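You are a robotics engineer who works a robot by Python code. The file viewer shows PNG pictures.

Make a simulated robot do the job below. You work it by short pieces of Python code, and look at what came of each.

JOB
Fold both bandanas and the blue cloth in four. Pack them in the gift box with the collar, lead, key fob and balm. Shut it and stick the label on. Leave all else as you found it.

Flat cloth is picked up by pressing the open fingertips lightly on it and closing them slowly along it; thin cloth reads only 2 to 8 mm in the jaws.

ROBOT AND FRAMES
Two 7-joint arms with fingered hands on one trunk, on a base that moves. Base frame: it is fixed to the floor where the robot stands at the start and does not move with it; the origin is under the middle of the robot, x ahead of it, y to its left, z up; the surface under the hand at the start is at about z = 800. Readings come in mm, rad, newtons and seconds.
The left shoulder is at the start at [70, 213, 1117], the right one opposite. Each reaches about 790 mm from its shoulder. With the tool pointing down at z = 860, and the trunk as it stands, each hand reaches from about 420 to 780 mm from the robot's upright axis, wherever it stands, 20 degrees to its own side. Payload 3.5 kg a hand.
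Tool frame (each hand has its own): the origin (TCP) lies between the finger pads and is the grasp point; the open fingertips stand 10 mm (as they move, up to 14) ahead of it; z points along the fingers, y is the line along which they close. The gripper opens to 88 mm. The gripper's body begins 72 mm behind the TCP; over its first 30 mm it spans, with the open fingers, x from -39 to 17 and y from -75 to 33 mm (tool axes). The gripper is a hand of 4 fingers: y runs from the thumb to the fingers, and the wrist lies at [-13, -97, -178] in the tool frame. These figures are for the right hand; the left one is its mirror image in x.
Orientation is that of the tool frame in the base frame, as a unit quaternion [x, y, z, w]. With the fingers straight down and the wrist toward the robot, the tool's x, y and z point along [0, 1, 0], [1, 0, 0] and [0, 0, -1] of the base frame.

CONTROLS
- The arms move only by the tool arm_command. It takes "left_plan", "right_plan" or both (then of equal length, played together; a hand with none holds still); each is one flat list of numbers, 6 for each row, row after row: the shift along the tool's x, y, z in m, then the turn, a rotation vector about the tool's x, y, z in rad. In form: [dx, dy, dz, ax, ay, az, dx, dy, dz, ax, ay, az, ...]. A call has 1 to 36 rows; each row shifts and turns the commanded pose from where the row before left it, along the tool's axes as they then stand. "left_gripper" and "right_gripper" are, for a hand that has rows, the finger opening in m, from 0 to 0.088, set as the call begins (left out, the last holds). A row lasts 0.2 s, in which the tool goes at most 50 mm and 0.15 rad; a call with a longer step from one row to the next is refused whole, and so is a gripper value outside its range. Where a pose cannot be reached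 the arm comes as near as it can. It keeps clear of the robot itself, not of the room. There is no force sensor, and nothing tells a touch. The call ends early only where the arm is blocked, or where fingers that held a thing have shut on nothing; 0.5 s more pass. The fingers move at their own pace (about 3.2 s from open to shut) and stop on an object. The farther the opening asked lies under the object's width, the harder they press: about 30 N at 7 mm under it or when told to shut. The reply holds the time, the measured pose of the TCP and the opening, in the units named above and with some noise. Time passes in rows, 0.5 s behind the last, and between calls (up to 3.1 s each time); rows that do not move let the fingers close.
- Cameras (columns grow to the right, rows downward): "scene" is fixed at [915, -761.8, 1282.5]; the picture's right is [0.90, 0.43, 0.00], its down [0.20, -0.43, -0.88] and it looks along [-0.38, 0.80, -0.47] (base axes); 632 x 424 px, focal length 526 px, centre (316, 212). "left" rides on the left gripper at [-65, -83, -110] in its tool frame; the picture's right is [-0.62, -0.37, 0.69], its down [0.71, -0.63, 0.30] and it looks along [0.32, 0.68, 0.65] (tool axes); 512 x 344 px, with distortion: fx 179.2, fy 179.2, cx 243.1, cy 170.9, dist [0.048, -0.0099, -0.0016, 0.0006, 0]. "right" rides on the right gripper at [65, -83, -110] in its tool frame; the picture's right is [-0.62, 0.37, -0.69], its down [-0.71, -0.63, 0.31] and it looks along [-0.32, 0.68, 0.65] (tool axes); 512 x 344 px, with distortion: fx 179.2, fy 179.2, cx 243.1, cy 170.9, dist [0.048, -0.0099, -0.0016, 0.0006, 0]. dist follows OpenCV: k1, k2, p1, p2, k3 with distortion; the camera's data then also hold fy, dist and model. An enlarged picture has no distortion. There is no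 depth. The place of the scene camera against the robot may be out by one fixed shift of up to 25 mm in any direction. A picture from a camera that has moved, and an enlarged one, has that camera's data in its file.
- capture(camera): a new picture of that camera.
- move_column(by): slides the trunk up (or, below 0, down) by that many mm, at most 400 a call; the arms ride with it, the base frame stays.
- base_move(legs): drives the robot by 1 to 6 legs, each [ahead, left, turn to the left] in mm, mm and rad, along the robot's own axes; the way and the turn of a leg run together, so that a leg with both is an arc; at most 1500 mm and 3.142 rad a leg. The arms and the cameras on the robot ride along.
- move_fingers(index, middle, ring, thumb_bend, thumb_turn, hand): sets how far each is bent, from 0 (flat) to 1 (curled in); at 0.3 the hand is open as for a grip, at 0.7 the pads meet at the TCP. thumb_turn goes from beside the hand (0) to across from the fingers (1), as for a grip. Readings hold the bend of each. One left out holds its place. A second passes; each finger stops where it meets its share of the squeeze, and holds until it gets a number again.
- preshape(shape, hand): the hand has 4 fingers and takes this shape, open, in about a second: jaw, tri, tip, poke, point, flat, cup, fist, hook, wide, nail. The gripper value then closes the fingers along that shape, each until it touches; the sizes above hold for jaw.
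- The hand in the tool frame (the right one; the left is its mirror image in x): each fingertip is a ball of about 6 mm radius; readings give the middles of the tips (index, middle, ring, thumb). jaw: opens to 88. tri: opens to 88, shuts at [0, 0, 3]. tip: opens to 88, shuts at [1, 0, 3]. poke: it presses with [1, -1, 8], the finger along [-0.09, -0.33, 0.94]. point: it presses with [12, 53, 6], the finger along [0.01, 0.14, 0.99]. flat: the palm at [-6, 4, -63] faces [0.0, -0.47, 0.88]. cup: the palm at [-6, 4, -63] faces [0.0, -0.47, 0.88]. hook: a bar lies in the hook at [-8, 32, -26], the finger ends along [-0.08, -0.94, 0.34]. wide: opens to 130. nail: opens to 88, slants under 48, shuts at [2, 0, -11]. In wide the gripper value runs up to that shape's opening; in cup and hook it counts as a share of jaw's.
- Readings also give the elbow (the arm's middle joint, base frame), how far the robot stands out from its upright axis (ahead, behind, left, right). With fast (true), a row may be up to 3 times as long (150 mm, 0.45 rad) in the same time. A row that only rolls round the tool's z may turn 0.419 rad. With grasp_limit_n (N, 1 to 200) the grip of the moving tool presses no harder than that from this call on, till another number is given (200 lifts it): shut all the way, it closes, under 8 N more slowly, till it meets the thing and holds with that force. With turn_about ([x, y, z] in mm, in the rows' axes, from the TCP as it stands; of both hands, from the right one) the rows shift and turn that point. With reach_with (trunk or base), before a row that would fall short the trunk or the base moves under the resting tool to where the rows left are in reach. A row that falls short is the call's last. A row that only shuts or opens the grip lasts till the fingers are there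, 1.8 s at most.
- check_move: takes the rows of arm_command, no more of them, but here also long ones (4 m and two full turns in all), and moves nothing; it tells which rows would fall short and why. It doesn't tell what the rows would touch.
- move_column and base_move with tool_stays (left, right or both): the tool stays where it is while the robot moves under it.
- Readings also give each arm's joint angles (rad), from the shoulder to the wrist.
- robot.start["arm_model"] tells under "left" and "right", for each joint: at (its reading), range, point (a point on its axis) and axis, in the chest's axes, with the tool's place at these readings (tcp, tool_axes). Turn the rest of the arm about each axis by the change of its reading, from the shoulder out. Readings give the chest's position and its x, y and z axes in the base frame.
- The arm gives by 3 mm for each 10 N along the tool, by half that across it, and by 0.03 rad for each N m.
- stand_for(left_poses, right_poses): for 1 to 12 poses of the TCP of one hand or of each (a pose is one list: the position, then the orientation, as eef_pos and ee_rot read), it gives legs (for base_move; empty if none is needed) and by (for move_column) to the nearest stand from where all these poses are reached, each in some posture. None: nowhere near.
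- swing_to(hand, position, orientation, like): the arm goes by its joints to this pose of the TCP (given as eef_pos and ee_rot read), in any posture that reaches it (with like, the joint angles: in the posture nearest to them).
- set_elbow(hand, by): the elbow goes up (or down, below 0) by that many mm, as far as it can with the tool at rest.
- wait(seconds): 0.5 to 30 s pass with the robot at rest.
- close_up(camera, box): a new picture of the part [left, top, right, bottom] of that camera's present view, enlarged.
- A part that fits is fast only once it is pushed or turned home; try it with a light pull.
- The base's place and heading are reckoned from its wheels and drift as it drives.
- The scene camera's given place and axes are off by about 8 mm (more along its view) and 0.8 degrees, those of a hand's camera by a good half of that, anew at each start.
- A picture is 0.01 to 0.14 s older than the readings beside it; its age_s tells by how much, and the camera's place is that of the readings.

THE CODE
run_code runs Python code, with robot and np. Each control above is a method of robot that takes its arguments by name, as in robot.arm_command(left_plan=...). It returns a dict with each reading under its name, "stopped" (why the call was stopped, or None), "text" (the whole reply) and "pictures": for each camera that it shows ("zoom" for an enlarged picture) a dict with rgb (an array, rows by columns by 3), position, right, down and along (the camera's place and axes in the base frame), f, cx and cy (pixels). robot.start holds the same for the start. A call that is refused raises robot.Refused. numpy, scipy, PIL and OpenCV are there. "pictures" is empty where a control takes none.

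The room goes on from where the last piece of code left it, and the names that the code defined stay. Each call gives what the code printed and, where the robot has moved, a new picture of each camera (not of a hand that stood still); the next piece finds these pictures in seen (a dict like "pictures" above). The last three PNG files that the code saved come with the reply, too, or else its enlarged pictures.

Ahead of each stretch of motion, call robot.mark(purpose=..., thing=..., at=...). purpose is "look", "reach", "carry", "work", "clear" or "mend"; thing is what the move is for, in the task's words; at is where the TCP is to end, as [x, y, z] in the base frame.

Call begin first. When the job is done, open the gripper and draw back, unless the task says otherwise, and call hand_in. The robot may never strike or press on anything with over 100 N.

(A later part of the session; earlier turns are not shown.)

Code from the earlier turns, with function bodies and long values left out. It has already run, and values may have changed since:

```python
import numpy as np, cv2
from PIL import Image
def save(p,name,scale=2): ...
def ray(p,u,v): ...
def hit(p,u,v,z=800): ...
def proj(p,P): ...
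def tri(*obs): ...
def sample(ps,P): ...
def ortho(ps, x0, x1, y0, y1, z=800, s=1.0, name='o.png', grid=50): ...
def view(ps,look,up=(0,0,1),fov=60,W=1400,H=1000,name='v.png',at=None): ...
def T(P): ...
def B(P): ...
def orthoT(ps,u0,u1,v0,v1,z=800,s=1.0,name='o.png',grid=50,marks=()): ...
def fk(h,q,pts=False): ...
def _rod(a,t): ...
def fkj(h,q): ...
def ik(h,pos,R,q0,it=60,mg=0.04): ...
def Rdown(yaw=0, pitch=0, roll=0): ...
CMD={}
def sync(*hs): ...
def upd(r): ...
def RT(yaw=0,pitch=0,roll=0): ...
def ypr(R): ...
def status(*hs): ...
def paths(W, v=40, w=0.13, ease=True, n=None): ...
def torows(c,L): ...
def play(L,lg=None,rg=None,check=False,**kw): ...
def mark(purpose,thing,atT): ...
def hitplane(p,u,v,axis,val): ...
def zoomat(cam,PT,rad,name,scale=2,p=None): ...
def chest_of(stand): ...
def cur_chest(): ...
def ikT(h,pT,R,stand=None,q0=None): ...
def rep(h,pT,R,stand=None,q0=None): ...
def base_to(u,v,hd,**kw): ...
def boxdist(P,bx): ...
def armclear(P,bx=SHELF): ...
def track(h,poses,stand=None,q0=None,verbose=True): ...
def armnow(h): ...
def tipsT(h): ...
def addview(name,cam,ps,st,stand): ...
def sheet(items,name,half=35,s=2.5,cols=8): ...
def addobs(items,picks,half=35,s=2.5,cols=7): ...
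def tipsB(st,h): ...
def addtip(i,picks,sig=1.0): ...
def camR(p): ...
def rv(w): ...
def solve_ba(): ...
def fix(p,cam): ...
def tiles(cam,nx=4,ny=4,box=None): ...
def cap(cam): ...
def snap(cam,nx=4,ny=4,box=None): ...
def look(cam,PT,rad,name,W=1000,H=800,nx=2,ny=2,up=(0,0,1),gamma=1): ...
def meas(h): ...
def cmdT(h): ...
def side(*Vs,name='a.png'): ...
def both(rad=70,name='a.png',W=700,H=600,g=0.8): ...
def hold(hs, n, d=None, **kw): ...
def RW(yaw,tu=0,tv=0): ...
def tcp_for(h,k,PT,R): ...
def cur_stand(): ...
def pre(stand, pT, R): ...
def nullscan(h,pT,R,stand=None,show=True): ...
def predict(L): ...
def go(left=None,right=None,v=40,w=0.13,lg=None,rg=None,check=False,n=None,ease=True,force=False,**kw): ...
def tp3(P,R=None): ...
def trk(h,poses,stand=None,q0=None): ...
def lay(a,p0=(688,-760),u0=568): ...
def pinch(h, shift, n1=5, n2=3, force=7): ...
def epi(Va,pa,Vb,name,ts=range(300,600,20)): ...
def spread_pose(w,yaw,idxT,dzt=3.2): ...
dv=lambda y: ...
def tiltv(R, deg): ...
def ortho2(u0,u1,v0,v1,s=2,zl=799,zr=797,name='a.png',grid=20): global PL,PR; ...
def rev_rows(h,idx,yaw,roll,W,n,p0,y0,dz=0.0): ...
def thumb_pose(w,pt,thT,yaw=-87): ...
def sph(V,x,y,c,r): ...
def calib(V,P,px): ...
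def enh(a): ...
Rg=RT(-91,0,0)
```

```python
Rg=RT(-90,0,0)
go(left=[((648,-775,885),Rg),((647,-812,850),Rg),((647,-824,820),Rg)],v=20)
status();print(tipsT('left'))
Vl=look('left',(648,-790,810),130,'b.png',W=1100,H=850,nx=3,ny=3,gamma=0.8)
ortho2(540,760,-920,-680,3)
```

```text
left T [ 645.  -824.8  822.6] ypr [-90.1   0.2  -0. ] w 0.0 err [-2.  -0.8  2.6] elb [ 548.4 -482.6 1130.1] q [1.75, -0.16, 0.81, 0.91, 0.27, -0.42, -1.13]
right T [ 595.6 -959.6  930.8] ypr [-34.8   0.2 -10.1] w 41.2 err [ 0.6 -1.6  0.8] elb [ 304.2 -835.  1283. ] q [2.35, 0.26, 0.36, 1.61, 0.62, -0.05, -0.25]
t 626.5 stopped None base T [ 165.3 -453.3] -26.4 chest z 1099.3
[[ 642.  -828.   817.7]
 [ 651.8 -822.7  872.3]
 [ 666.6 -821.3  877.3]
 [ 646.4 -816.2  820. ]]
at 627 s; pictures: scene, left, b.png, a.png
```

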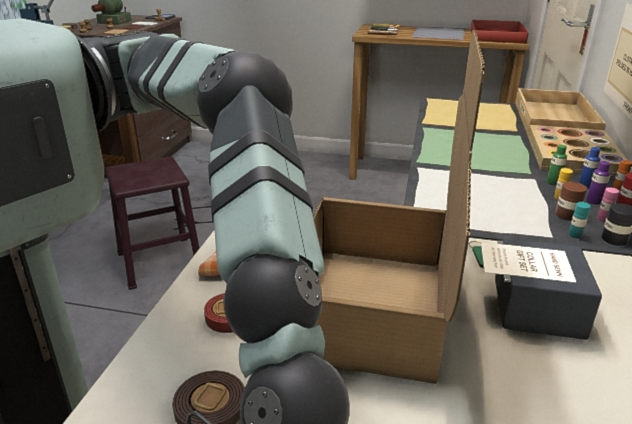

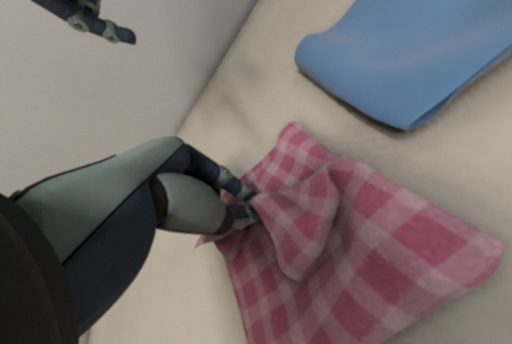

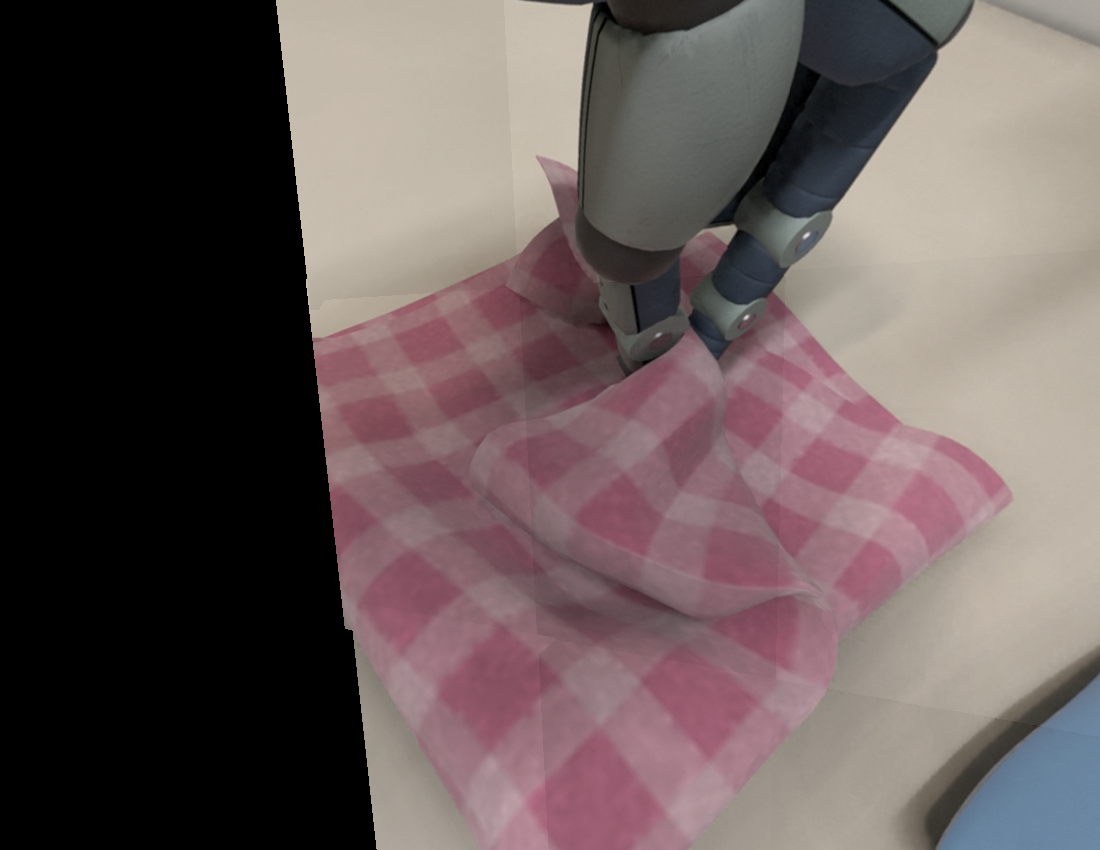

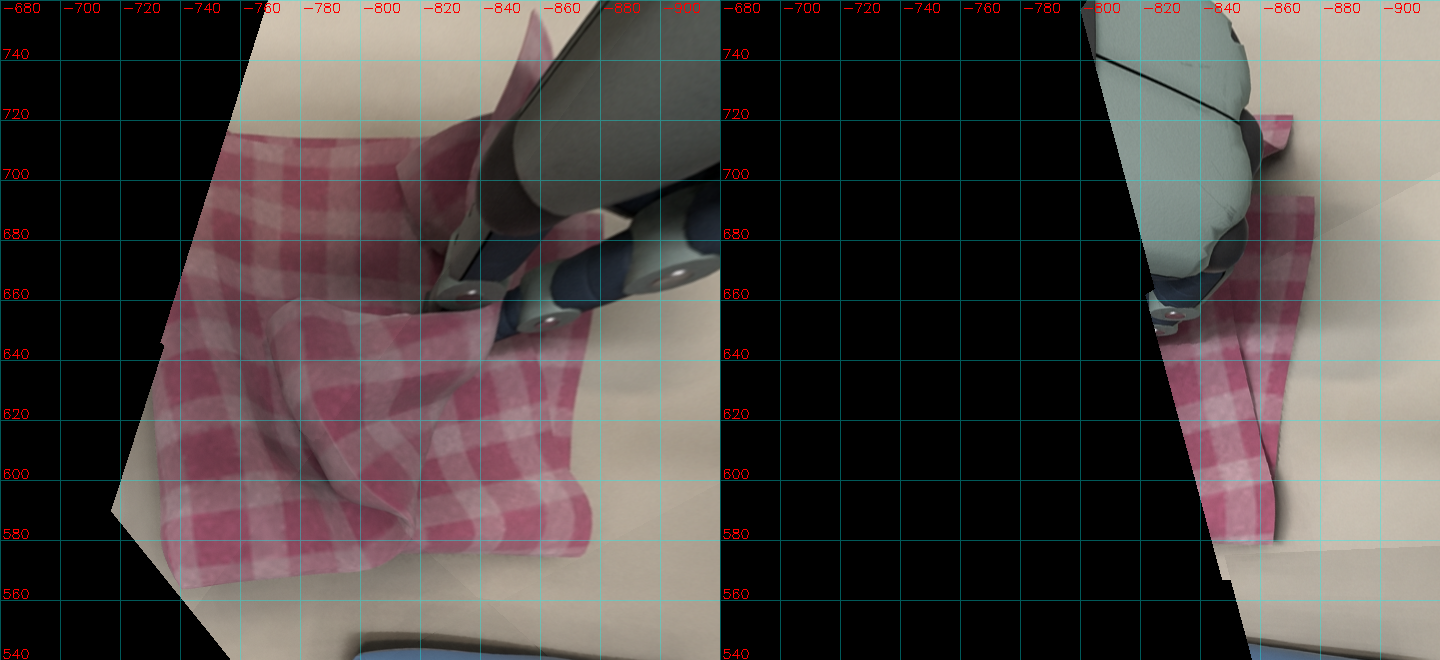

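```python
mark('clear','pink bandana',(645,-755,870))
Rg=RT(-90,0,0)
p=T(CMD['left'][0])
L={'left':[(B(p+[0,0,-2]),Rg),(B(p+[0,0,-3]),Rg),(B(p+[0,-1,-3]),Rg),(B(p+[0,-2,-2]),Rg),(B(p+[0,-3,4]),Rg),(B(p+[0,-3,16]),Rg),(B(p+[0,0,32]),Rg),(B(p+[0,14,48]),Rg),(B(p+[-1,42,55]),Rg),(B(p+[-2,72,53]),Rg),(B(p+[-2,88,50]),Rg)]}
play(L,lg=60,grasp_limit_n=15)
status();print(tipsT('left'))
Vl=look('left',(648,-790,810),120,'b.png',W=1100,H=850,nx=3,ny=3,gamma=0.8)
ortho2(540,760,-920,-680,3)
```

```text
left T [ 643.4 -736.   871.7] ypr [-90.3   0.2  -0. ] w 61.6 err [-1.6 -0.   1.7] elb [ 583.9 -392.4 1198. ] q [1.97, 0.17, 0.87, 1.45, 0.31, -0.27, -1.16]
right T [ 595.8 -959.2  930.8] ypr [-34.8   0.2 -10.1] w 41.2 err [ 0.8 -1.2  0.8] elb [ 304.2 -835.  1283. ] q [2.35, 0.26, 0.36, 1.6, 0.62, -0.05, -0.25]
t 629.5 stopped None base T [ 165.3 -453.3] -26.4 chest z 1099.6
[[ 643.5 -772.1  869.2]
 [ 650.3 -732.6  912. ]
 [ 664.  -730.7  917.7]
 [ 643.8 -699.2  868.6]]
at 630 s; pictures: scene, left, b.png, a.png
```

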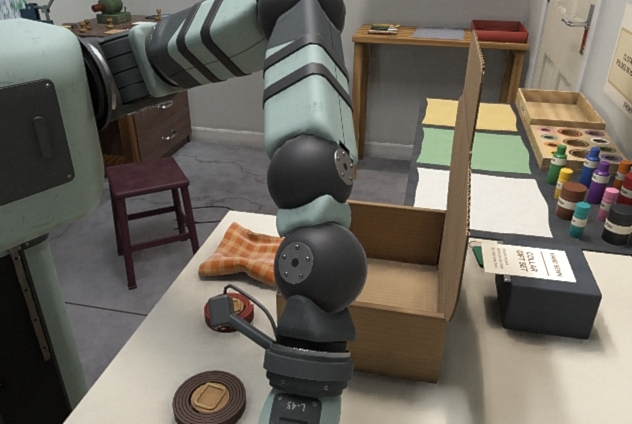

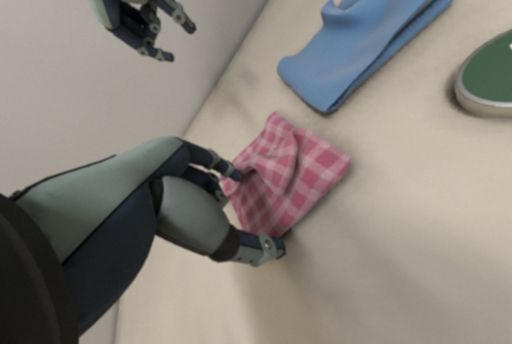

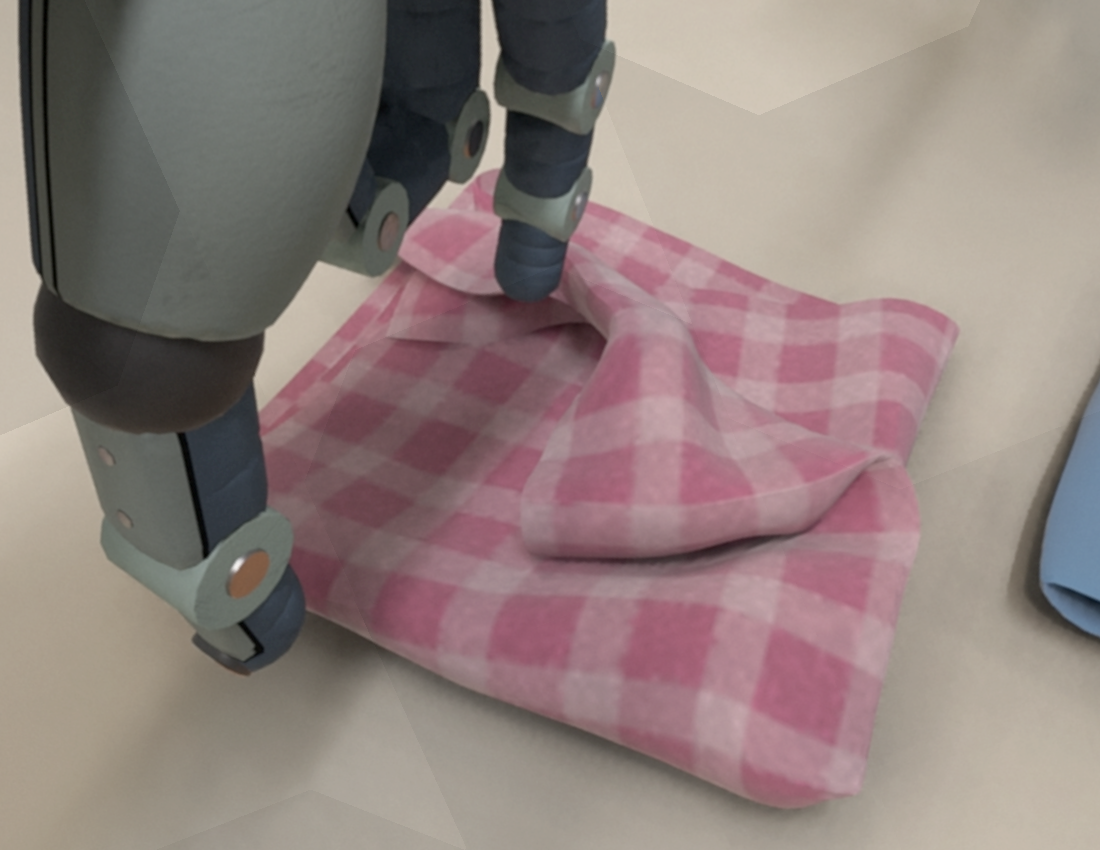

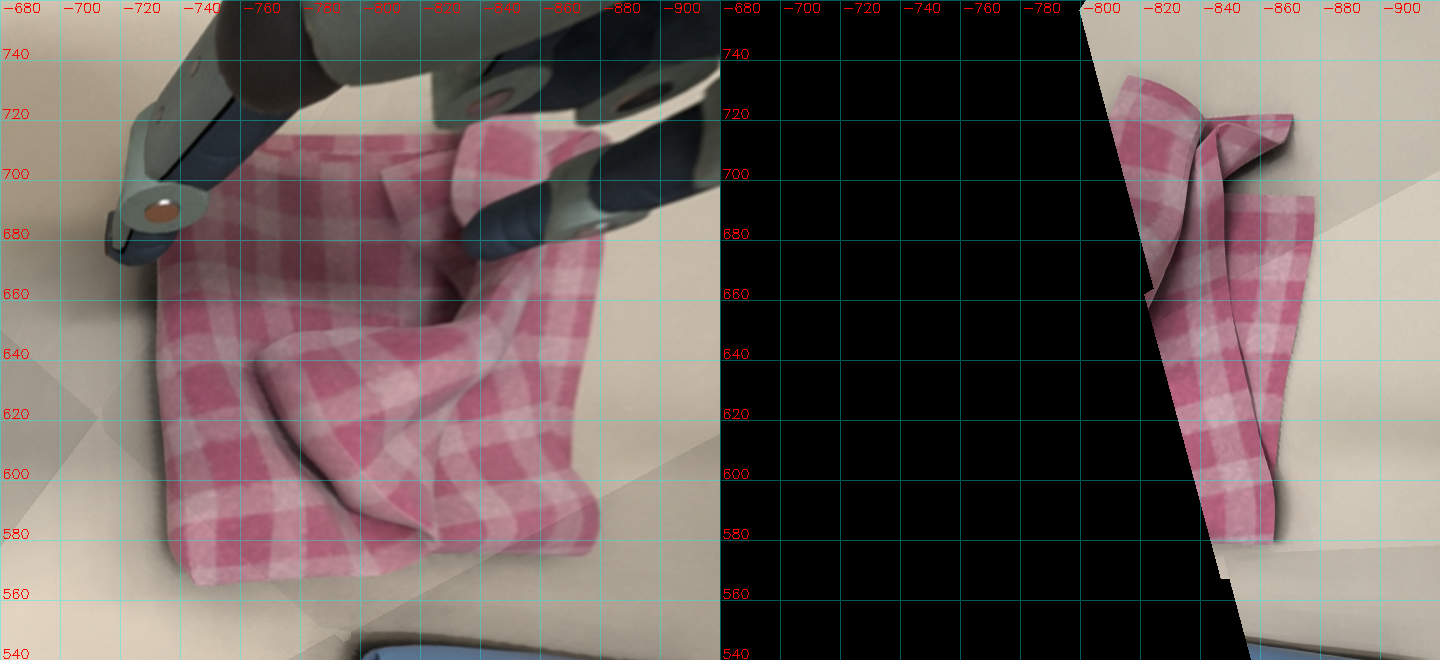

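```python
print(robot.start['arm_model']['left'] if False else [(np.round(j['range'],2)).tolist() for j in robot.start['arm_model']['left']['joints']] if 'joints' in robot.start['arm_model']['left'] else robot.start['arm_model']['left'].keys())
for z in (1099,1180,1260):
    print('chest',z)
    st=(165.3,-453.3,-26.4,z)
    q=trk('left',[((649,-780,807),RT(-87)),((650,-740,1015),RT(-90)),((668,-435,1015),RT(-90)),((668,-435,900),RT(-90)),((668,-343,814),RT(-90)),((668,-317,816),RT(-90)),((668,-330,960),RT(-90)),((486,-808,900),RT(-88)),((486,-808,806),RT(-88))],stand=st)
```

```text
dict_keys(['at', 'range', 'point', 'axis', 'slides', 'tcp', 'tool_axes'])
chest 1099
   l [ 649 -780  807] [-87.  -0.   0.] OK q 1.76 -0.02 0.84 1.12 0.29 -0.29 -1.15 elb [ 571. -446. 1135.] j5 [ 635. -635. 1035.] {'shelf': 315, 'wing': 128, 'lid': 154} cam [ 580. -701.  917.]
   l [ 650 -740 1015] [-90.  -0.   0.] OK q 2.20 0.14 0.94 1.30 0.45 -0.59 -1.09 elb [ 551. -384. 1261.] j5 [ 627. -592. 1230.] {'shelf': 306, 'wing': 132, 'lid': 164} cam [ 585. -657. 1125.]
   l [ 668 -435 1015] [-90.  -0.   0.] OK q 2.72 0.99 0.57 1.94 0.68 -0.66 -1.56 elb [ 510. -119. 1249.] j5 [ 636. -303. 1238.] {'shelf': 340, 'wing': 98, 'lid': 81} cam [ 603. -352. 1125.]
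   l [ 668 -435  900] [-90.  -0.   0.] OK q 2.46 1.04 0.49 2.00 0.50 -0.40 -1.67 elb [ 539. -123. 1208.] j5 [ 652. -300. 1133.] {'shelf': 542, 'wing': 82, 'lid': 82} cam [ 603. -352. 1010.]
   l [ 668 -343  814] [-90.  -0.   0.] OK q 2.47 1.29 0.26 1.93 0.53 -0.40 -2.04 elb [ 515.  -73. 1152.] j5 [ 655. -216. 1053.] {'shelf': 542, 'wing': 81, 'lid': 81} cam [ 603. -260.  924.]
   l [ 668 -317  816] [-90.  -0.   0.] OK q 2.62 1.38 0.18 1.91 0.65 -0.43 -2.14 elb [ 498.  -57. 1138.] j5 [ 655. -194. 1056.] {'shelf': 542, 'wing': 81, 'lid': 81} cam [ 603. -234.  926.]
   l [ 668 -330  960] [-90.  -0.   0.] OK q 2.93 1.35 0.40 1.94 1.05 -0.62 -1.98 elb [ 485.  -54. 1168.] j5 [ 642. -211. 1195.] {'shelf': 542, 'wing': 81, 'lid': 81} cam [ 603. -247. 1070.]
   l [ 486 -808  900] [-88.  -0.   0.] OK q 2.08 -0.14 1.04 1.56 0.46 -0.08 -0.77 elb [ 523. -465. 1228.] j5 [ 490. -664. 1133.] {'shelf': 145, 'wing': 105, 'lid': 105} cam [ 418. -727. 1010.]
   l [ 486 -808  806] [-88.  -0.   0.] OK q 1.87 -0.20 0.91 1.49 0.37 0.07 -0.85 elb [ 532. -487. 1168.] j5 [ 497. -670. 1043.] {'shelf': 148, 'wing': 241, 'lid': 230} cam [ 418. -727.  916.]
chest 1180
   l [ 649 -780  807] [-87.  -0.   0.] OK q 1.55 -0.08 0.78 0.93 0.21 -0.27 -1.22 elb [ 562. -461. 1153.] j5 [ 636. -636. 1037.] {'shelf': 305, 'wing': 130, 'lid': 154} cam [ 580. -701.  917.]
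   l [ 650 -740 1015] [-90.  -0.   0.] OK q 2.07 0.15 0.90 1.36 0.37 -0.42 -1.13 elb [ 570. -391. 1306.] j5 [ 636. -593. 1238.] {'shelf': 306, 'wing': 131, 'lid': 157} cam [ 585. -657. 1125.]
   l [ 668 -435 1015] [-90.  -0.   0.] OK q 2.57 1.02 0.49 2.00 0.54 -0.48 -1.62 elb [ 529. -121. 1305.] j5 [ 648. -301. 1245.] {'shelf': 340, 'wing': 98, 'lid': 81} cam [ 603. -352. 1125.]
   l [ 668 -435  900] [-90.  -0.   0.] OK q 2.21 1.00 0.45 1.95 0.31 -0.28 -1.75 elb [ 563. -142. 1261.] j5 [ 661. -299. 1136.] {'shelf': 545, 'wing': 82, 'lid': 82} cam [ 603. -352. 1010.]
   l [ 668 -343  814] [-90.  -0.   0.] OK q 2.07 1.17 0.30 1.81 0.19 -0.35 -2.05 elb [ 549. -105. 1215.] j5 [ 658. -214. 1053.] {'shelf': 545, 'wing': 82, 'lid': 82} cam [ 603. -260.  924.]
   l [ 668 -317  816] [-90.  -0.   0.] OK q 2.15 1.23 0.24 1.79 0.24 -0.40 -2.12 elb [ 535.  -90. 1213.] j5 [ 657. -192. 1056.] {'shelf': 545, 'wing': 81, 'lid': 81} cam [ 603. -234.  926.]
   l [ 668 -330  960] [-90.  -0.   0.] OK q 2.87 1.31 0.10 1.97 0.72 -0.51 -2.01 elb [ 490.  -58. 1249.] j5 [ 649. -207. 1197.] {'shelf': 545, 'wing': 81, 'lid': 81} cam [ 603. -247. 1070.]
   l [ 486 -808  900] [-88.  -0.   0.] OK q 1.88 -0.18 0.97 1.51 0.42 0.06 -0.87 elb [ 536. -482. 1252.] j5 [ 497. -669. 1137.] {'shelf': 145, 'wing': 105, 'lid': 105} cam [ 418. -727. 1010.]
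   l [ 486 -808  806] [-88.  -0.   0.] OK q 1.64 -0.24 0.83 1.34 0.30 0.14 -0.98 elb [ 532. -498. 1182.] j5 [ 502. -672. 1045.] {'shelf': 148, 'wing': 243, 'lid': 227} cam [ 418. -727.  916.]
chest 1260
   l [ 649 -780  807] [-87.  -0.   0.] OK q 1.25 -0.21 0.70 0.49 0.14 -0.39 -1.29 elb [ 521. -480. 1151.] j5 [ 628. -638. 1034.] {'shelf': 301, 'wing': 133, 'lid': 158} cam [ 580. -701.  917.]
   l [ 650 -740 1015] [-90.  -0.   0.] OK q 1.91 0.13 0.85 1.34 0.30 -0.30 -1.19 elb [ 583. -403. 1340.] j5 [ 643. -595. 1243.] {'shelf': 306, 'wing': 130, 'lid': 156} cam [ 585. -657. 1125.]
   l [ 668 -435 1015] [-90.  -0.   0.] OK q 2.35 1.00 0.42 1.98 0.35 -0.33 -1.70 elb [ 553. -136. 1360.] j5 [ 657. -300. 1249.] {'shelf': 340, 'wing': 98, 'lid': 81} cam [ 603. -352. 1125.]
   l [ 668 -435  900] [-90.  -0.   0.] OK q 1.93 0.92 0.45 1.82 0.10 -0.21 -1.82 elb [ 588. -170. 1302.] j5 [ 665. -298. 1137.] {'shelf': 547, 'wing': 82, 'lid': 82} cam [ 603. -352. 1010.]
   l [ 668 -343  814] [-90.  -0.   0.] OK q 1.67 1.02 0.39 1.60 -0.11 -0.34 -2.01 elb [ 578. -145. 1249.] j5 [ 659. -213. 1053.] {'shelf': 558, 'wing': 81, 'lid': 81} cam [ 603. -260.  924.]
   l [ 668 -317  816] [-90.  -0.   0.] OK q 1.70 1.07 0.34 1.59 -0.10 -0.39 -2.05 elb [ 570. -131. 1252.] j5 [ 656. -190. 1055.] {'shelf': 559, 'wing': 81, 'lid': 81} cam [ 603. -234.  926.]
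   l [ 668 -330  960] [-90.  -0.   0.] OK q 2.51 1.22 0.07 1.91 0.37 -0.42 -2.03 elb [ 519.  -81. 1327.] j5 [ 654. -204. 1199.] {'shelf': 559, 'wing': 81, 'lid': 81} cam [ 603. -247. 1070.]
   l [ 486 -808  900] [-88.  -0.   0.] OK q 1.64 -0.19 0.93 1.37 0.38 0.15 -1.03 elb [ 541. -490. 1262.] j5 [ 503. -672. 1138.] {'shelf': 145, 'wing': 104, 'lid': 104} cam [ 418. -727. 1010.]
   l [ 486 -808  806] [-88.  -0.   0.] OK q 1.38 -0.27 0.79 1.09 0.24 0.13 -1.15 elb [ 518. -500. 1187.] j5 [ 502. -670. 1044.] {'shelf': 148, 'wing': 251, 'lid': 230} cam [ 418. -727.  916.]
at 630 s; pictures: none, as the robot has not moved
```

```python
print(np.round(robot.start['arm_model']['left']['range'],2).tolist())
Rg=RT(-90)
go(left=[((650,-740,1015),Rg),((668,-440,1015),Rg),((668,-440,900),Rg),((668,-343,814),Rg),((668,-317,816),Rg),((668,-330,960),Rg)],check=True)
Rg=RT(-90,-8)
go(left=[((650,-740,1015),Rg),((668,-440,1015),Rg),((668,-440,900),Rg),((668,-343,814),Rg),((668,-317,816),Rg),((668,-330,960),Rg)],check=True)
```

```text
[[-1.15, 2.97], [-0.4, 2.57], [-2.57, 2.57], [0.03, 2.51], [-1.47, 1.47], [-2.01, 2.01], [-3.0, 3.0]]
left {'shelf': 312, 'wing': 83, 'lid': 83} ik miss 0
27 rows: every row is in reach
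left {'shelf': 307, 'wing': 83, 'lid': 83} ik miss 0
27 rows: every row is in reach
at 630 s; pictures: scene
```

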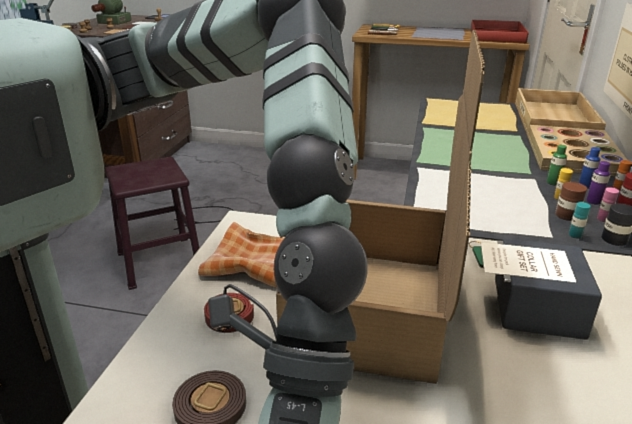

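```python
Rg=RT(-87,1.5,0)
mark('reach','pink bandana',(650,-755,806))
go(left=[((667,-746,826),Rg),((665,-748,814),Rg),((652,-754,811),Rg),((651,-754.5,806),Rg)],v=[24,10,8,5])
status();print(tipsT('left'))
Vl=look('left',(650,-765,805),90,'b.png',W=1100,H=850,nx=3,ny=3,gamma=0.8)
```

```text
left T [ 649.  -755.7  808.1] ypr [-87.4   1.7  -0.1] w 61.6 err [-2.  -1.2  2.1] elb [ 586.1 -417.5 1150. ] q [1.81, 0.09, 0.83, 1.32, 0.24, -0.19, -1.17]
right T [ 595.7 -959.3  930.8] ypr [-34.8   0.2 -10.1] w 41.2 err [ 0.7 -1.3  0.8] elb [ 304.  -834.7 1283.9] q [2.35, 0.26, 0.36, 1.61, 0.62, -0.05, -0.25]
t 631.4 stopped None base T [ 165.3 -453.3] -26.4 chest z 1099.6
[[ 651.  -791.8  806.5]
 [ 655.8 -750.9  848.3]
 [ 669.4 -748.2  853.9]
 [ 647.5 -719.   804. ]]
at 631 s; pictures: scene, left, b.png
```

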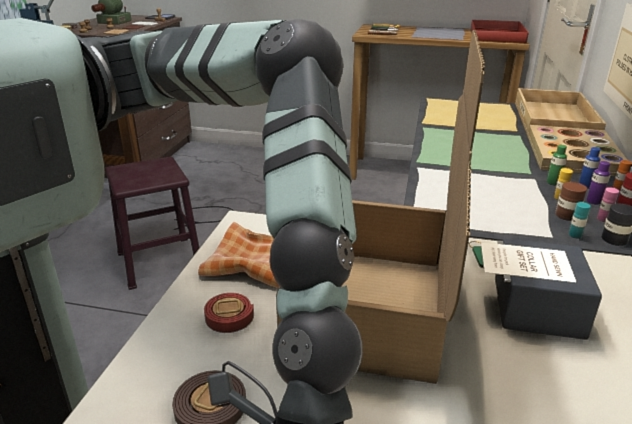

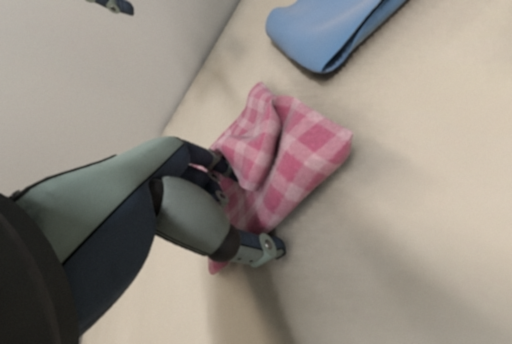

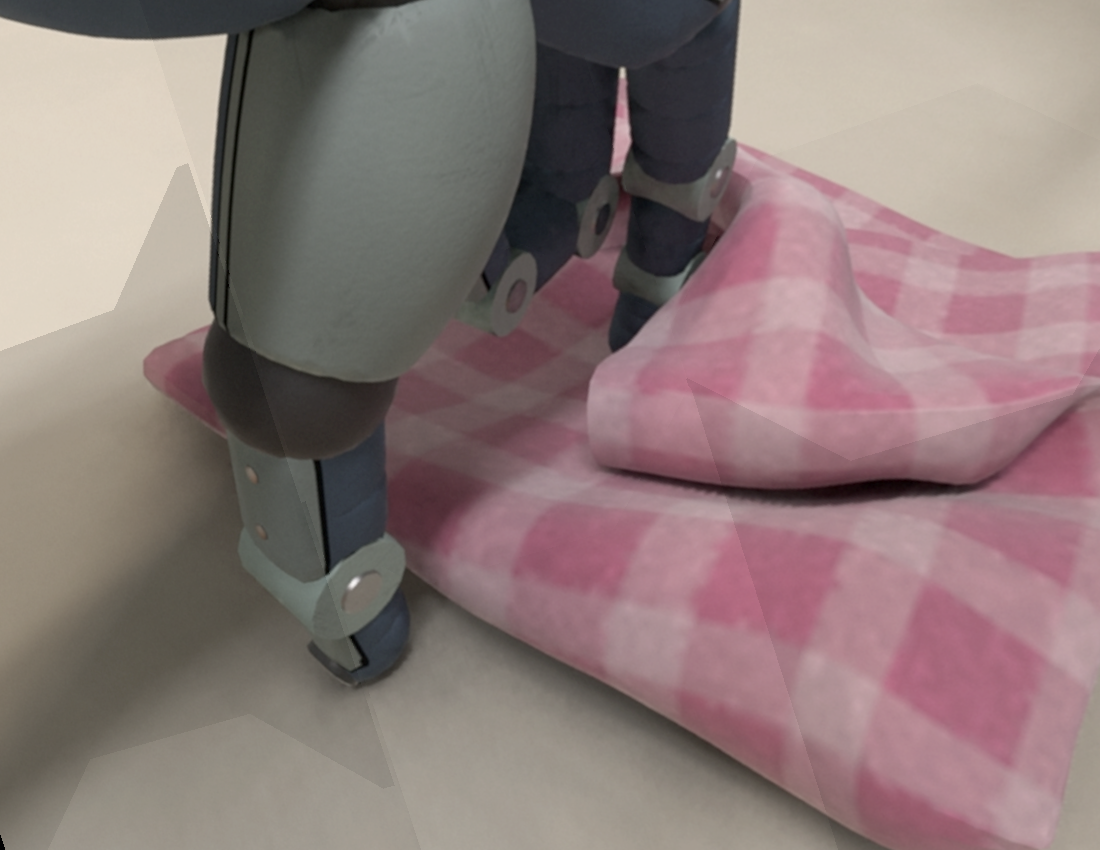

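```python
mark('work','pink bandana',(652,-781,807.5))
p,R=CMD['left'];d=dv(-87)
rows=[]
for i in range(16):
    s=min(1,(i+1)/12);dz=-0.8 if i<6 else -0.8+2.3*min(1,(i-5)/6)
    rows.append((p+B(np.r_[27*s*d[:2],dz]),R))
play({'left':rows},lg=0,grasp_limit_n=8)
status();print(tipsT('left'))
Vl=look('left',T(meas('left')[0]),90,'b.png',W=1100,H=850,nx=3,ny=3,gamma=0.8)
```

```text
left T [ 650.7 -782.2  809.1] ypr [-87.4   1.6  -0.1] w 0.8 err [-1.7 -0.8  1.6] elb [ 575.4 -441.9 1141. ] q [1.78, 0.01, 0.83, 1.18, 0.25, -0.25, -1.15]
right T [ 595.6 -959.3  930.9] ypr [-34.8   0.2 -10.1] w 41.2 err [ 0.6 -1.3  0.9] elb [ 304.  -834.7 1283.9] q [2.35, 0.26, 0.36, 1.61, 0.62, -0.05, -0.25]
t 635.1 stopped None base T [ 165.3 -453.3] -26.4 chest z 1099.6
[[ 650.2 -785.6  806. ]
 [ 657.4 -778.1  851. ]
 [ 671.  -774.   857.2]
 [ 651.3 -771.8  805.4]]
at 635 s; pictures: scene, left, b.png
```

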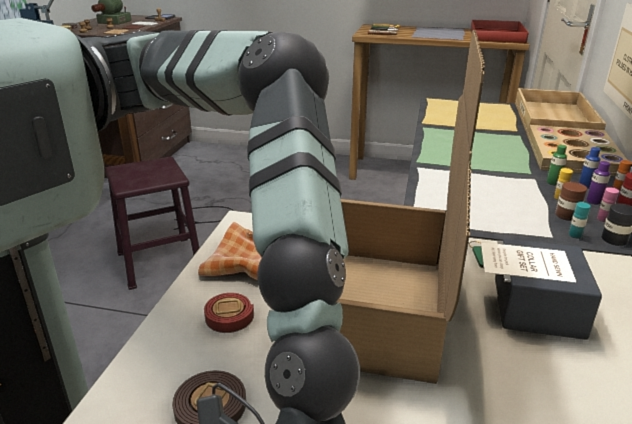

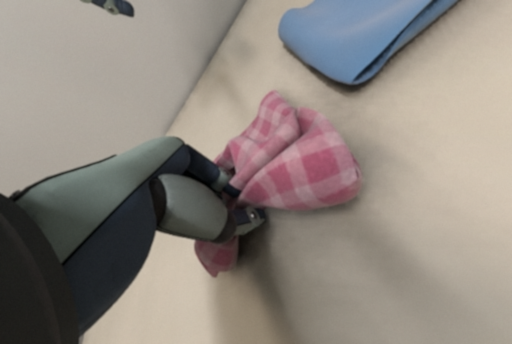

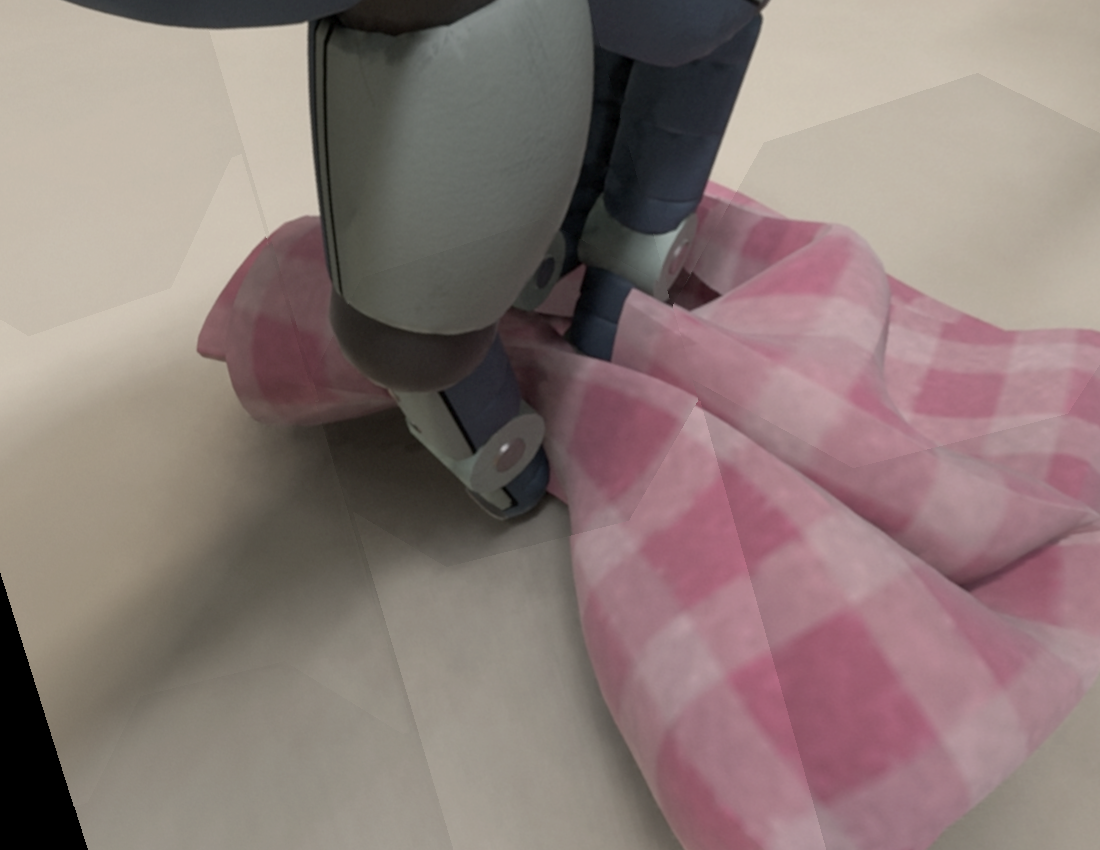

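```python
mark('carry','pink bandana',(668,-343,814))
Rg=RT(-88,0,0)
go(left=[((652,-786,835),Rg),((652,-795,890),Rg),((654,-785,950),RT(-90))],v=[14,22,26],grasp_limit_n=16)
status();print(tipsT('left'))
Vl=look('left',T(meas('left')[0])+[0,0,-45],120,'b.png',W=1100,H=850,nx=3,ny=3,gamma=0.8)
Vs=look('scene',T(meas('left')[0])+[0,0,-45],120,'a.png',W=800,H=600,nx=1,ny=1,gamma=0.8)
```

```text
left T [ 652.3 -785.4  951.7] ypr [-90.1   0.1  -0.1] w 0.0 err [-1.7 -0.4  1.7] elb [ 555.5 -429.8 1220.8] q [2.06, 0.01, 0.92, 1.17, 0.39, -0.52, -1.09]
right T [ 595.7 -959.5  930.8] ypr [-34.8   0.2 -10.1] w 41.2 err [ 0.7 -1.5  0.8] elb [ 303.9 -834.8 1283. ] q [2.36, 0.26, 0.36, 1.6, 0.62, -0.05, -0.25]
t 637.6 stopped None base T [ 165.3 -453.3] -26.4 chest z 1098.5
[[ 649.7 -787.4  948.5]
 [ 659.3 -782.9 1000.3]
 [ 674.1 -781.3 1007.2]
 [ 653.4 -776.1  949.3]]
at 638 s; pictures: scene, left, b.png, a.png
```

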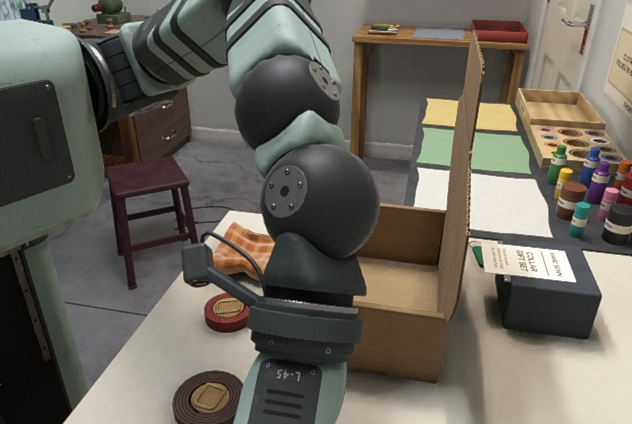

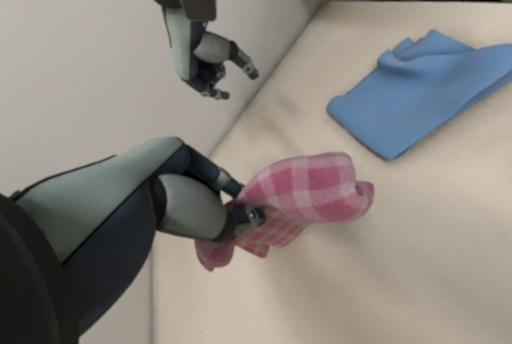

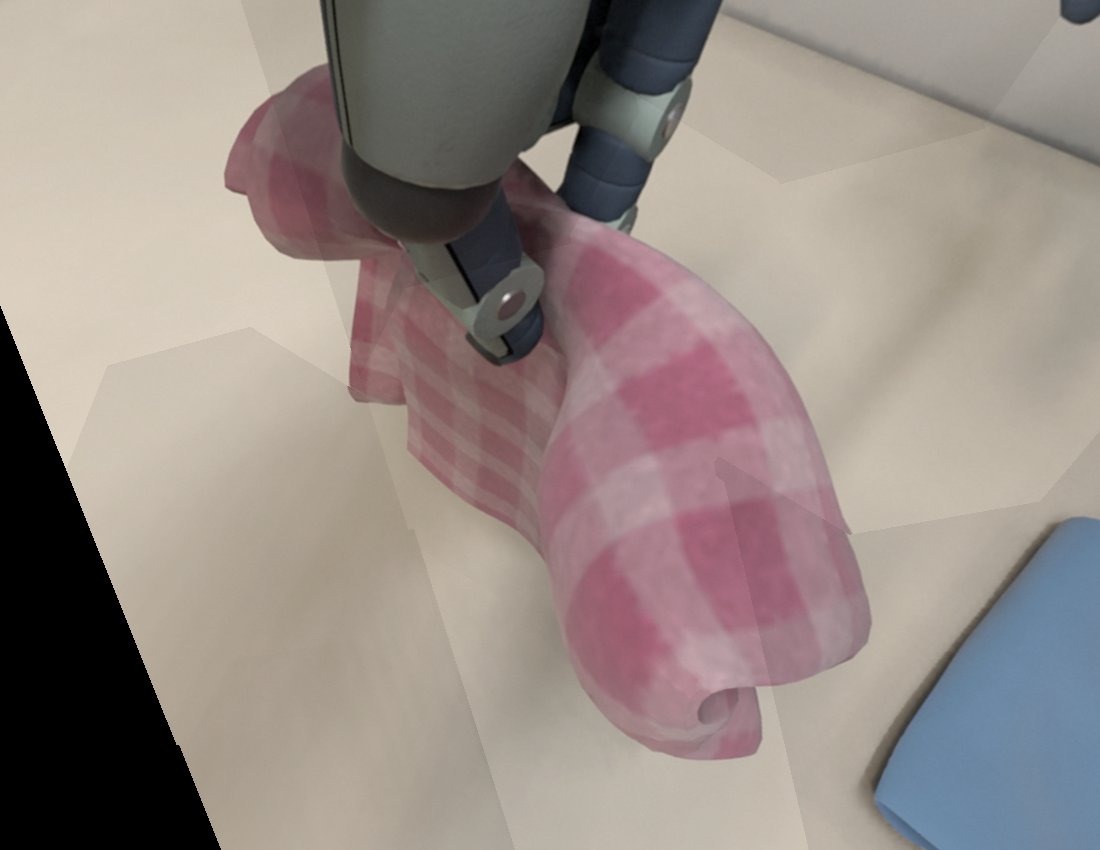

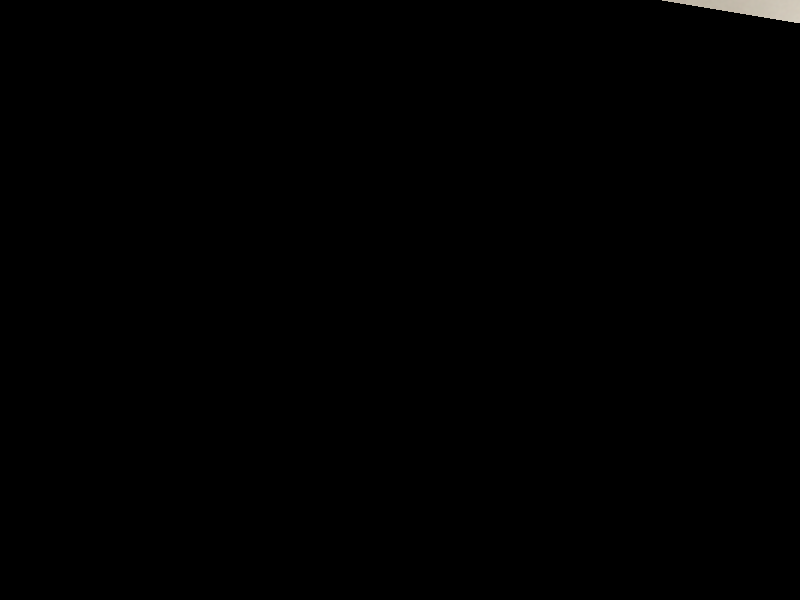

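```python
Rg=RT(-90,0,0)
W=[((658,-700,1005),Rg),((670,-540,1018),Rg),((674,-420,1012),Rg)]
go(left=W,check=True)
go(left=W,v=36)
status();print(tipsT('left'))
Vl=look('left',T(meas('left')[0])+[0,0,-120],200,'b.png',W=1100,H=850,nx=3,ny=3,gamma=0.8)
Vs=look('scene',T(meas('left')[0])+[0,0,-65],160,'a.png',W=1000,H=800,nx=2,ny=2,gamma=0.8)
```

```text
left {'shelf': 304, 'wing': 92, 'lid': 77} ik miss 0
11 rows: every row is in reach
left T [ 674.6 -419.1 1011.8] ypr [-90.1   0.2  -0.1] w 0.0 err [ 0.6  0.9 -0.2] elb [ 504.2 -109.3 1242.1] q [2.77, 1.04, 0.54, 1.95, 0.72, -0.67, -1.62]
right T [ 596.3 -958.1  931.1] ypr [-34.8   0.2 -10.2] w 41.2 err [ 1.3 -0.1  1.1] elb [ 305.1 -835.1 1283.1] q [2.35, 0.26, 0.36, 1.6, 0.62, -0.05, -0.25]
t 641.6 stopped None base T [ 165.3 -453.3] -26.4 chest z 1099.9
[[ 672.  -421.1 1008.6]
 [ 681.6 -416.5 1060.4]
 [ 696.3 -415.  1067.3]
 [ 675.7 -409.8 1009.4]]
at 643 s; pictures: scene, left, b.png, a.png
```

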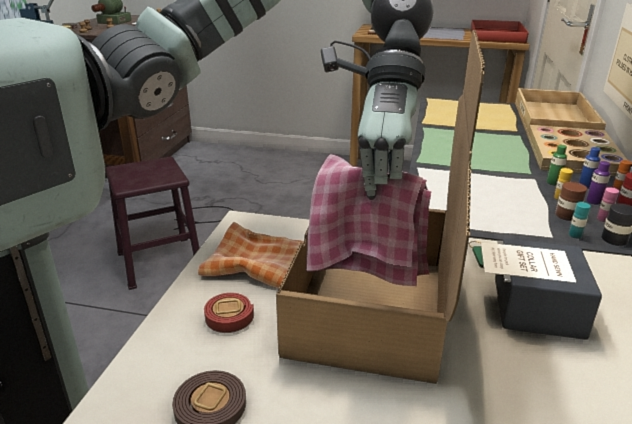

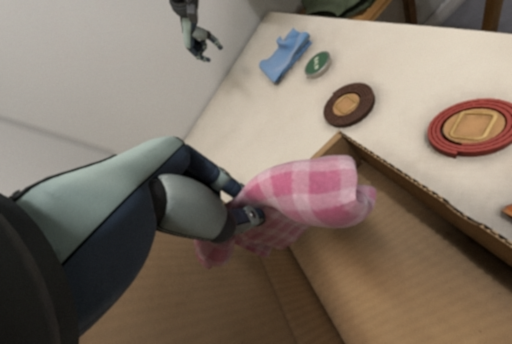

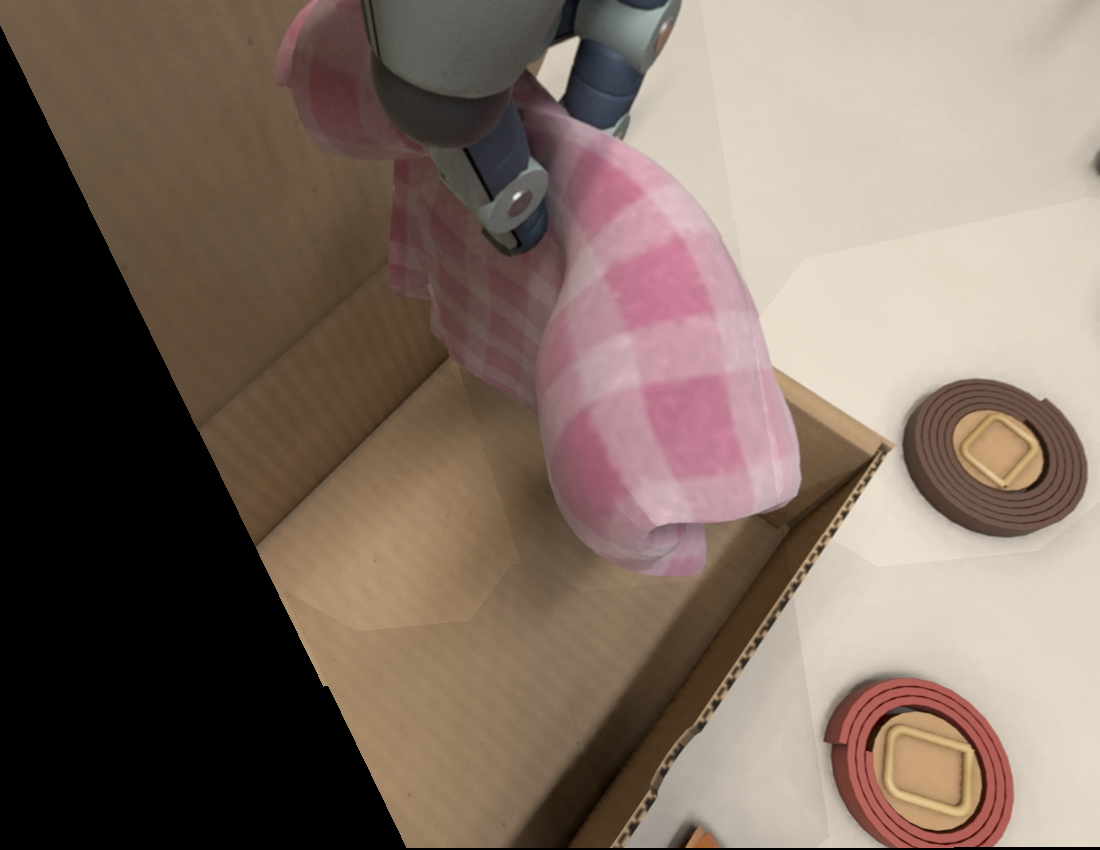

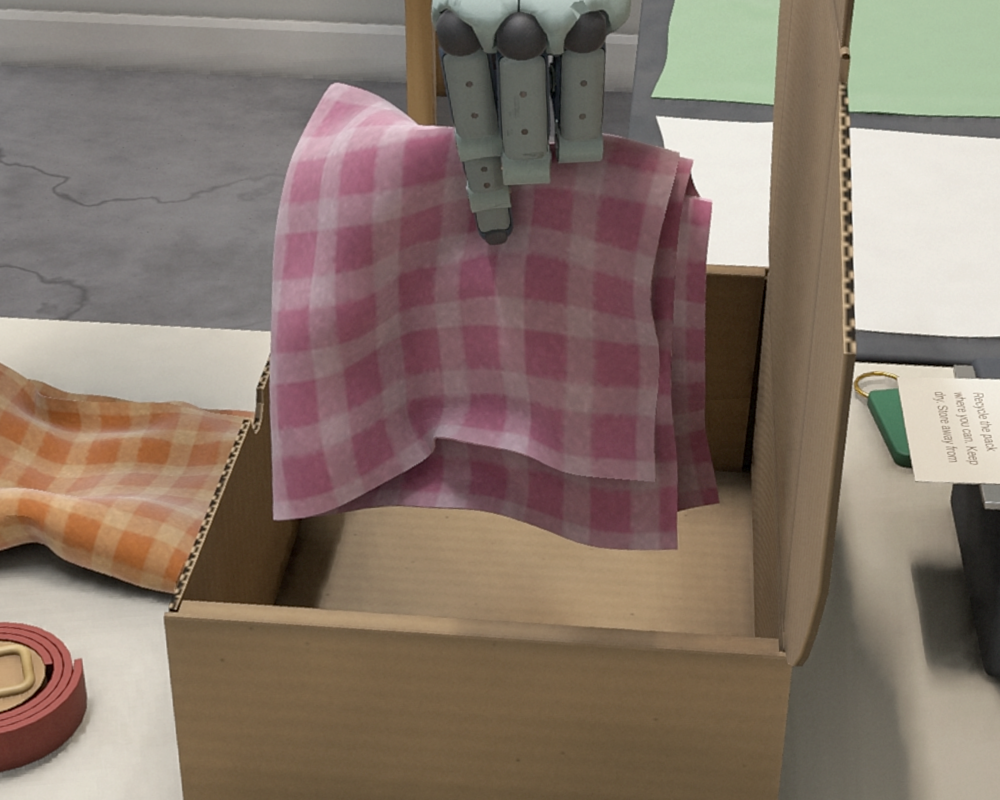

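```python
for a,b in [((275,519),(770,510)),((275,519),(702,572)),((718,502),(390,288)),((718,502),(432,332)),((677,548),(432,332)),((677,548),(390,288)),((168,612),(890,446))]:
    X,res=tri((Vs,*a),(Vl,*b));print(a,b,T(X).round(),res)
PL=snap('left',3,3)
orthoT(PL,540,800,-500,-200,z=897,s=2.5,name='a.png',grid=20)
orthoT(PL,540,800,-500,-200,z=801,s=2.5,name='b.png',grid=20)
```

```text
(275, 519) (770, 510) [ 599. -435.  906.] [2.8, 2.8]
(275, 519) (702, 572) [ 599. -410.  889.] [2.7, 2.7]
(718, 502) (390, 288) [ 747. -418.  912.] [1.2, 1.2]
(718, 502) (432, 332) [ 738. -416.  905.] [9.2, 9.2]
(677, 548) (432, 332) [ 734. -421.  894.] [0.1, 0.1]
(677, 548) (390, 288) [ 743. -423.  903.] [10.7, 10.7]
(168, 612) (890, 446) [ 577. -482.  902.] [0.8, 0.8]
at 643 s; pictures: a.png, b.png
```

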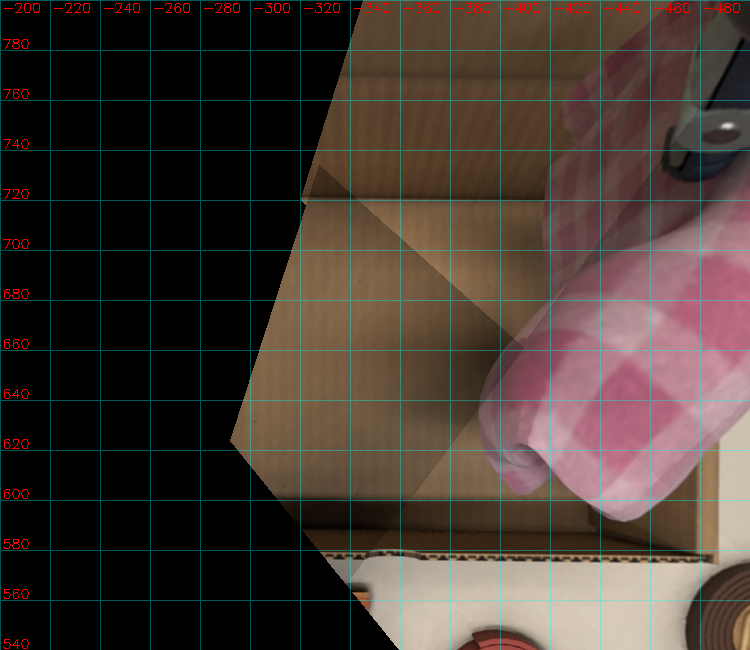

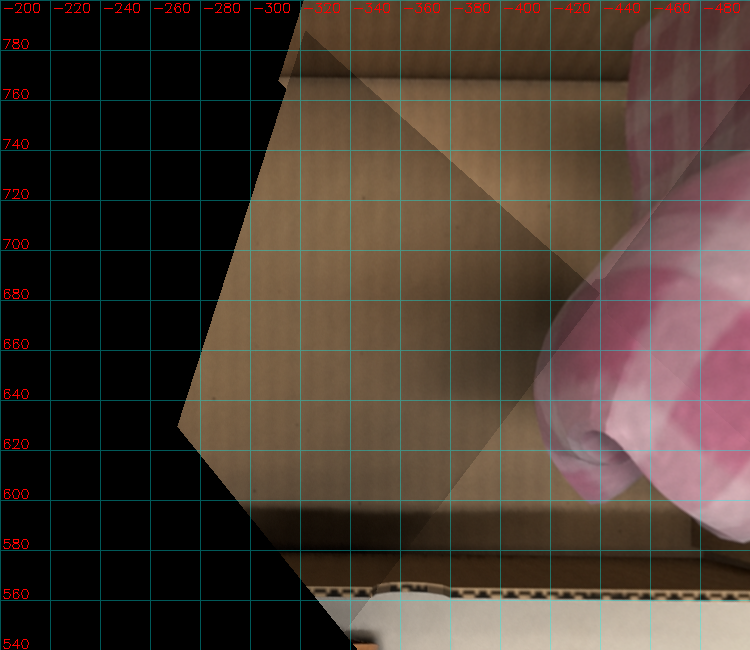

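```python
R0=RT(-90,0,0);R1=RT(-90,-6,0)
W=[((674,-438,975),R0),((674,-445,942),R0),((674,-436,920),R0),((674,-385,868),RT(-90,-3)),((674,-345,830),R1),((674,-328,816),R1)]
go(left=W,v=[24,20,16,20,20,12],check=True)
go(left=W,v=[24,20,16,20,20,12])
status();print(tipsT('left'))
Vl=look('left',T(meas('left')[0])+[0,-30,-5],130,'b.png',W=1100,H=850,nx=3,ny=3,gamma=0.7)
Vs=look('scene',(674,-320,880),160,'a.png',W=1000,H=800,nx=2,ny=2,gamma=0.8)
```

```text
left {'shelf': 540, 'wing': 77, 'lid': 77} ik miss 0
15 rows: every row is in reach
left T [ 674.  -328.7  815.5] ypr [-90.2  -5.8  -0.2] w 0.0 err [ 0.  -0.7 -0.5] elb [ 518.6  -82.9 1166.9] q [2.52, 1.23, 0.23, 1.94, 0.6, -0.38, -2.03]
right T [ 596.5 -958.   931.2] ypr [-34.8   0.2 -10.2] w 41.2 err [1.5 0.  1.2] elb [ 305.4 -834.  1282.2] q [2.35, 0.26, 0.36, 1.6, 0.62, -0.05, -0.26]
t 646.3 stopped None base T [ 165.3 -453.3] -26.4 chest z 1098.6
[[ 671.4 -330.3  812.1]
 [ 681.  -331.2  864.1]
 [ 695.8 -330.4  871.1]
 [ 676.2 -318.   813.5]]
at 646 s; pictures: scene, left, b.png, a.png
```

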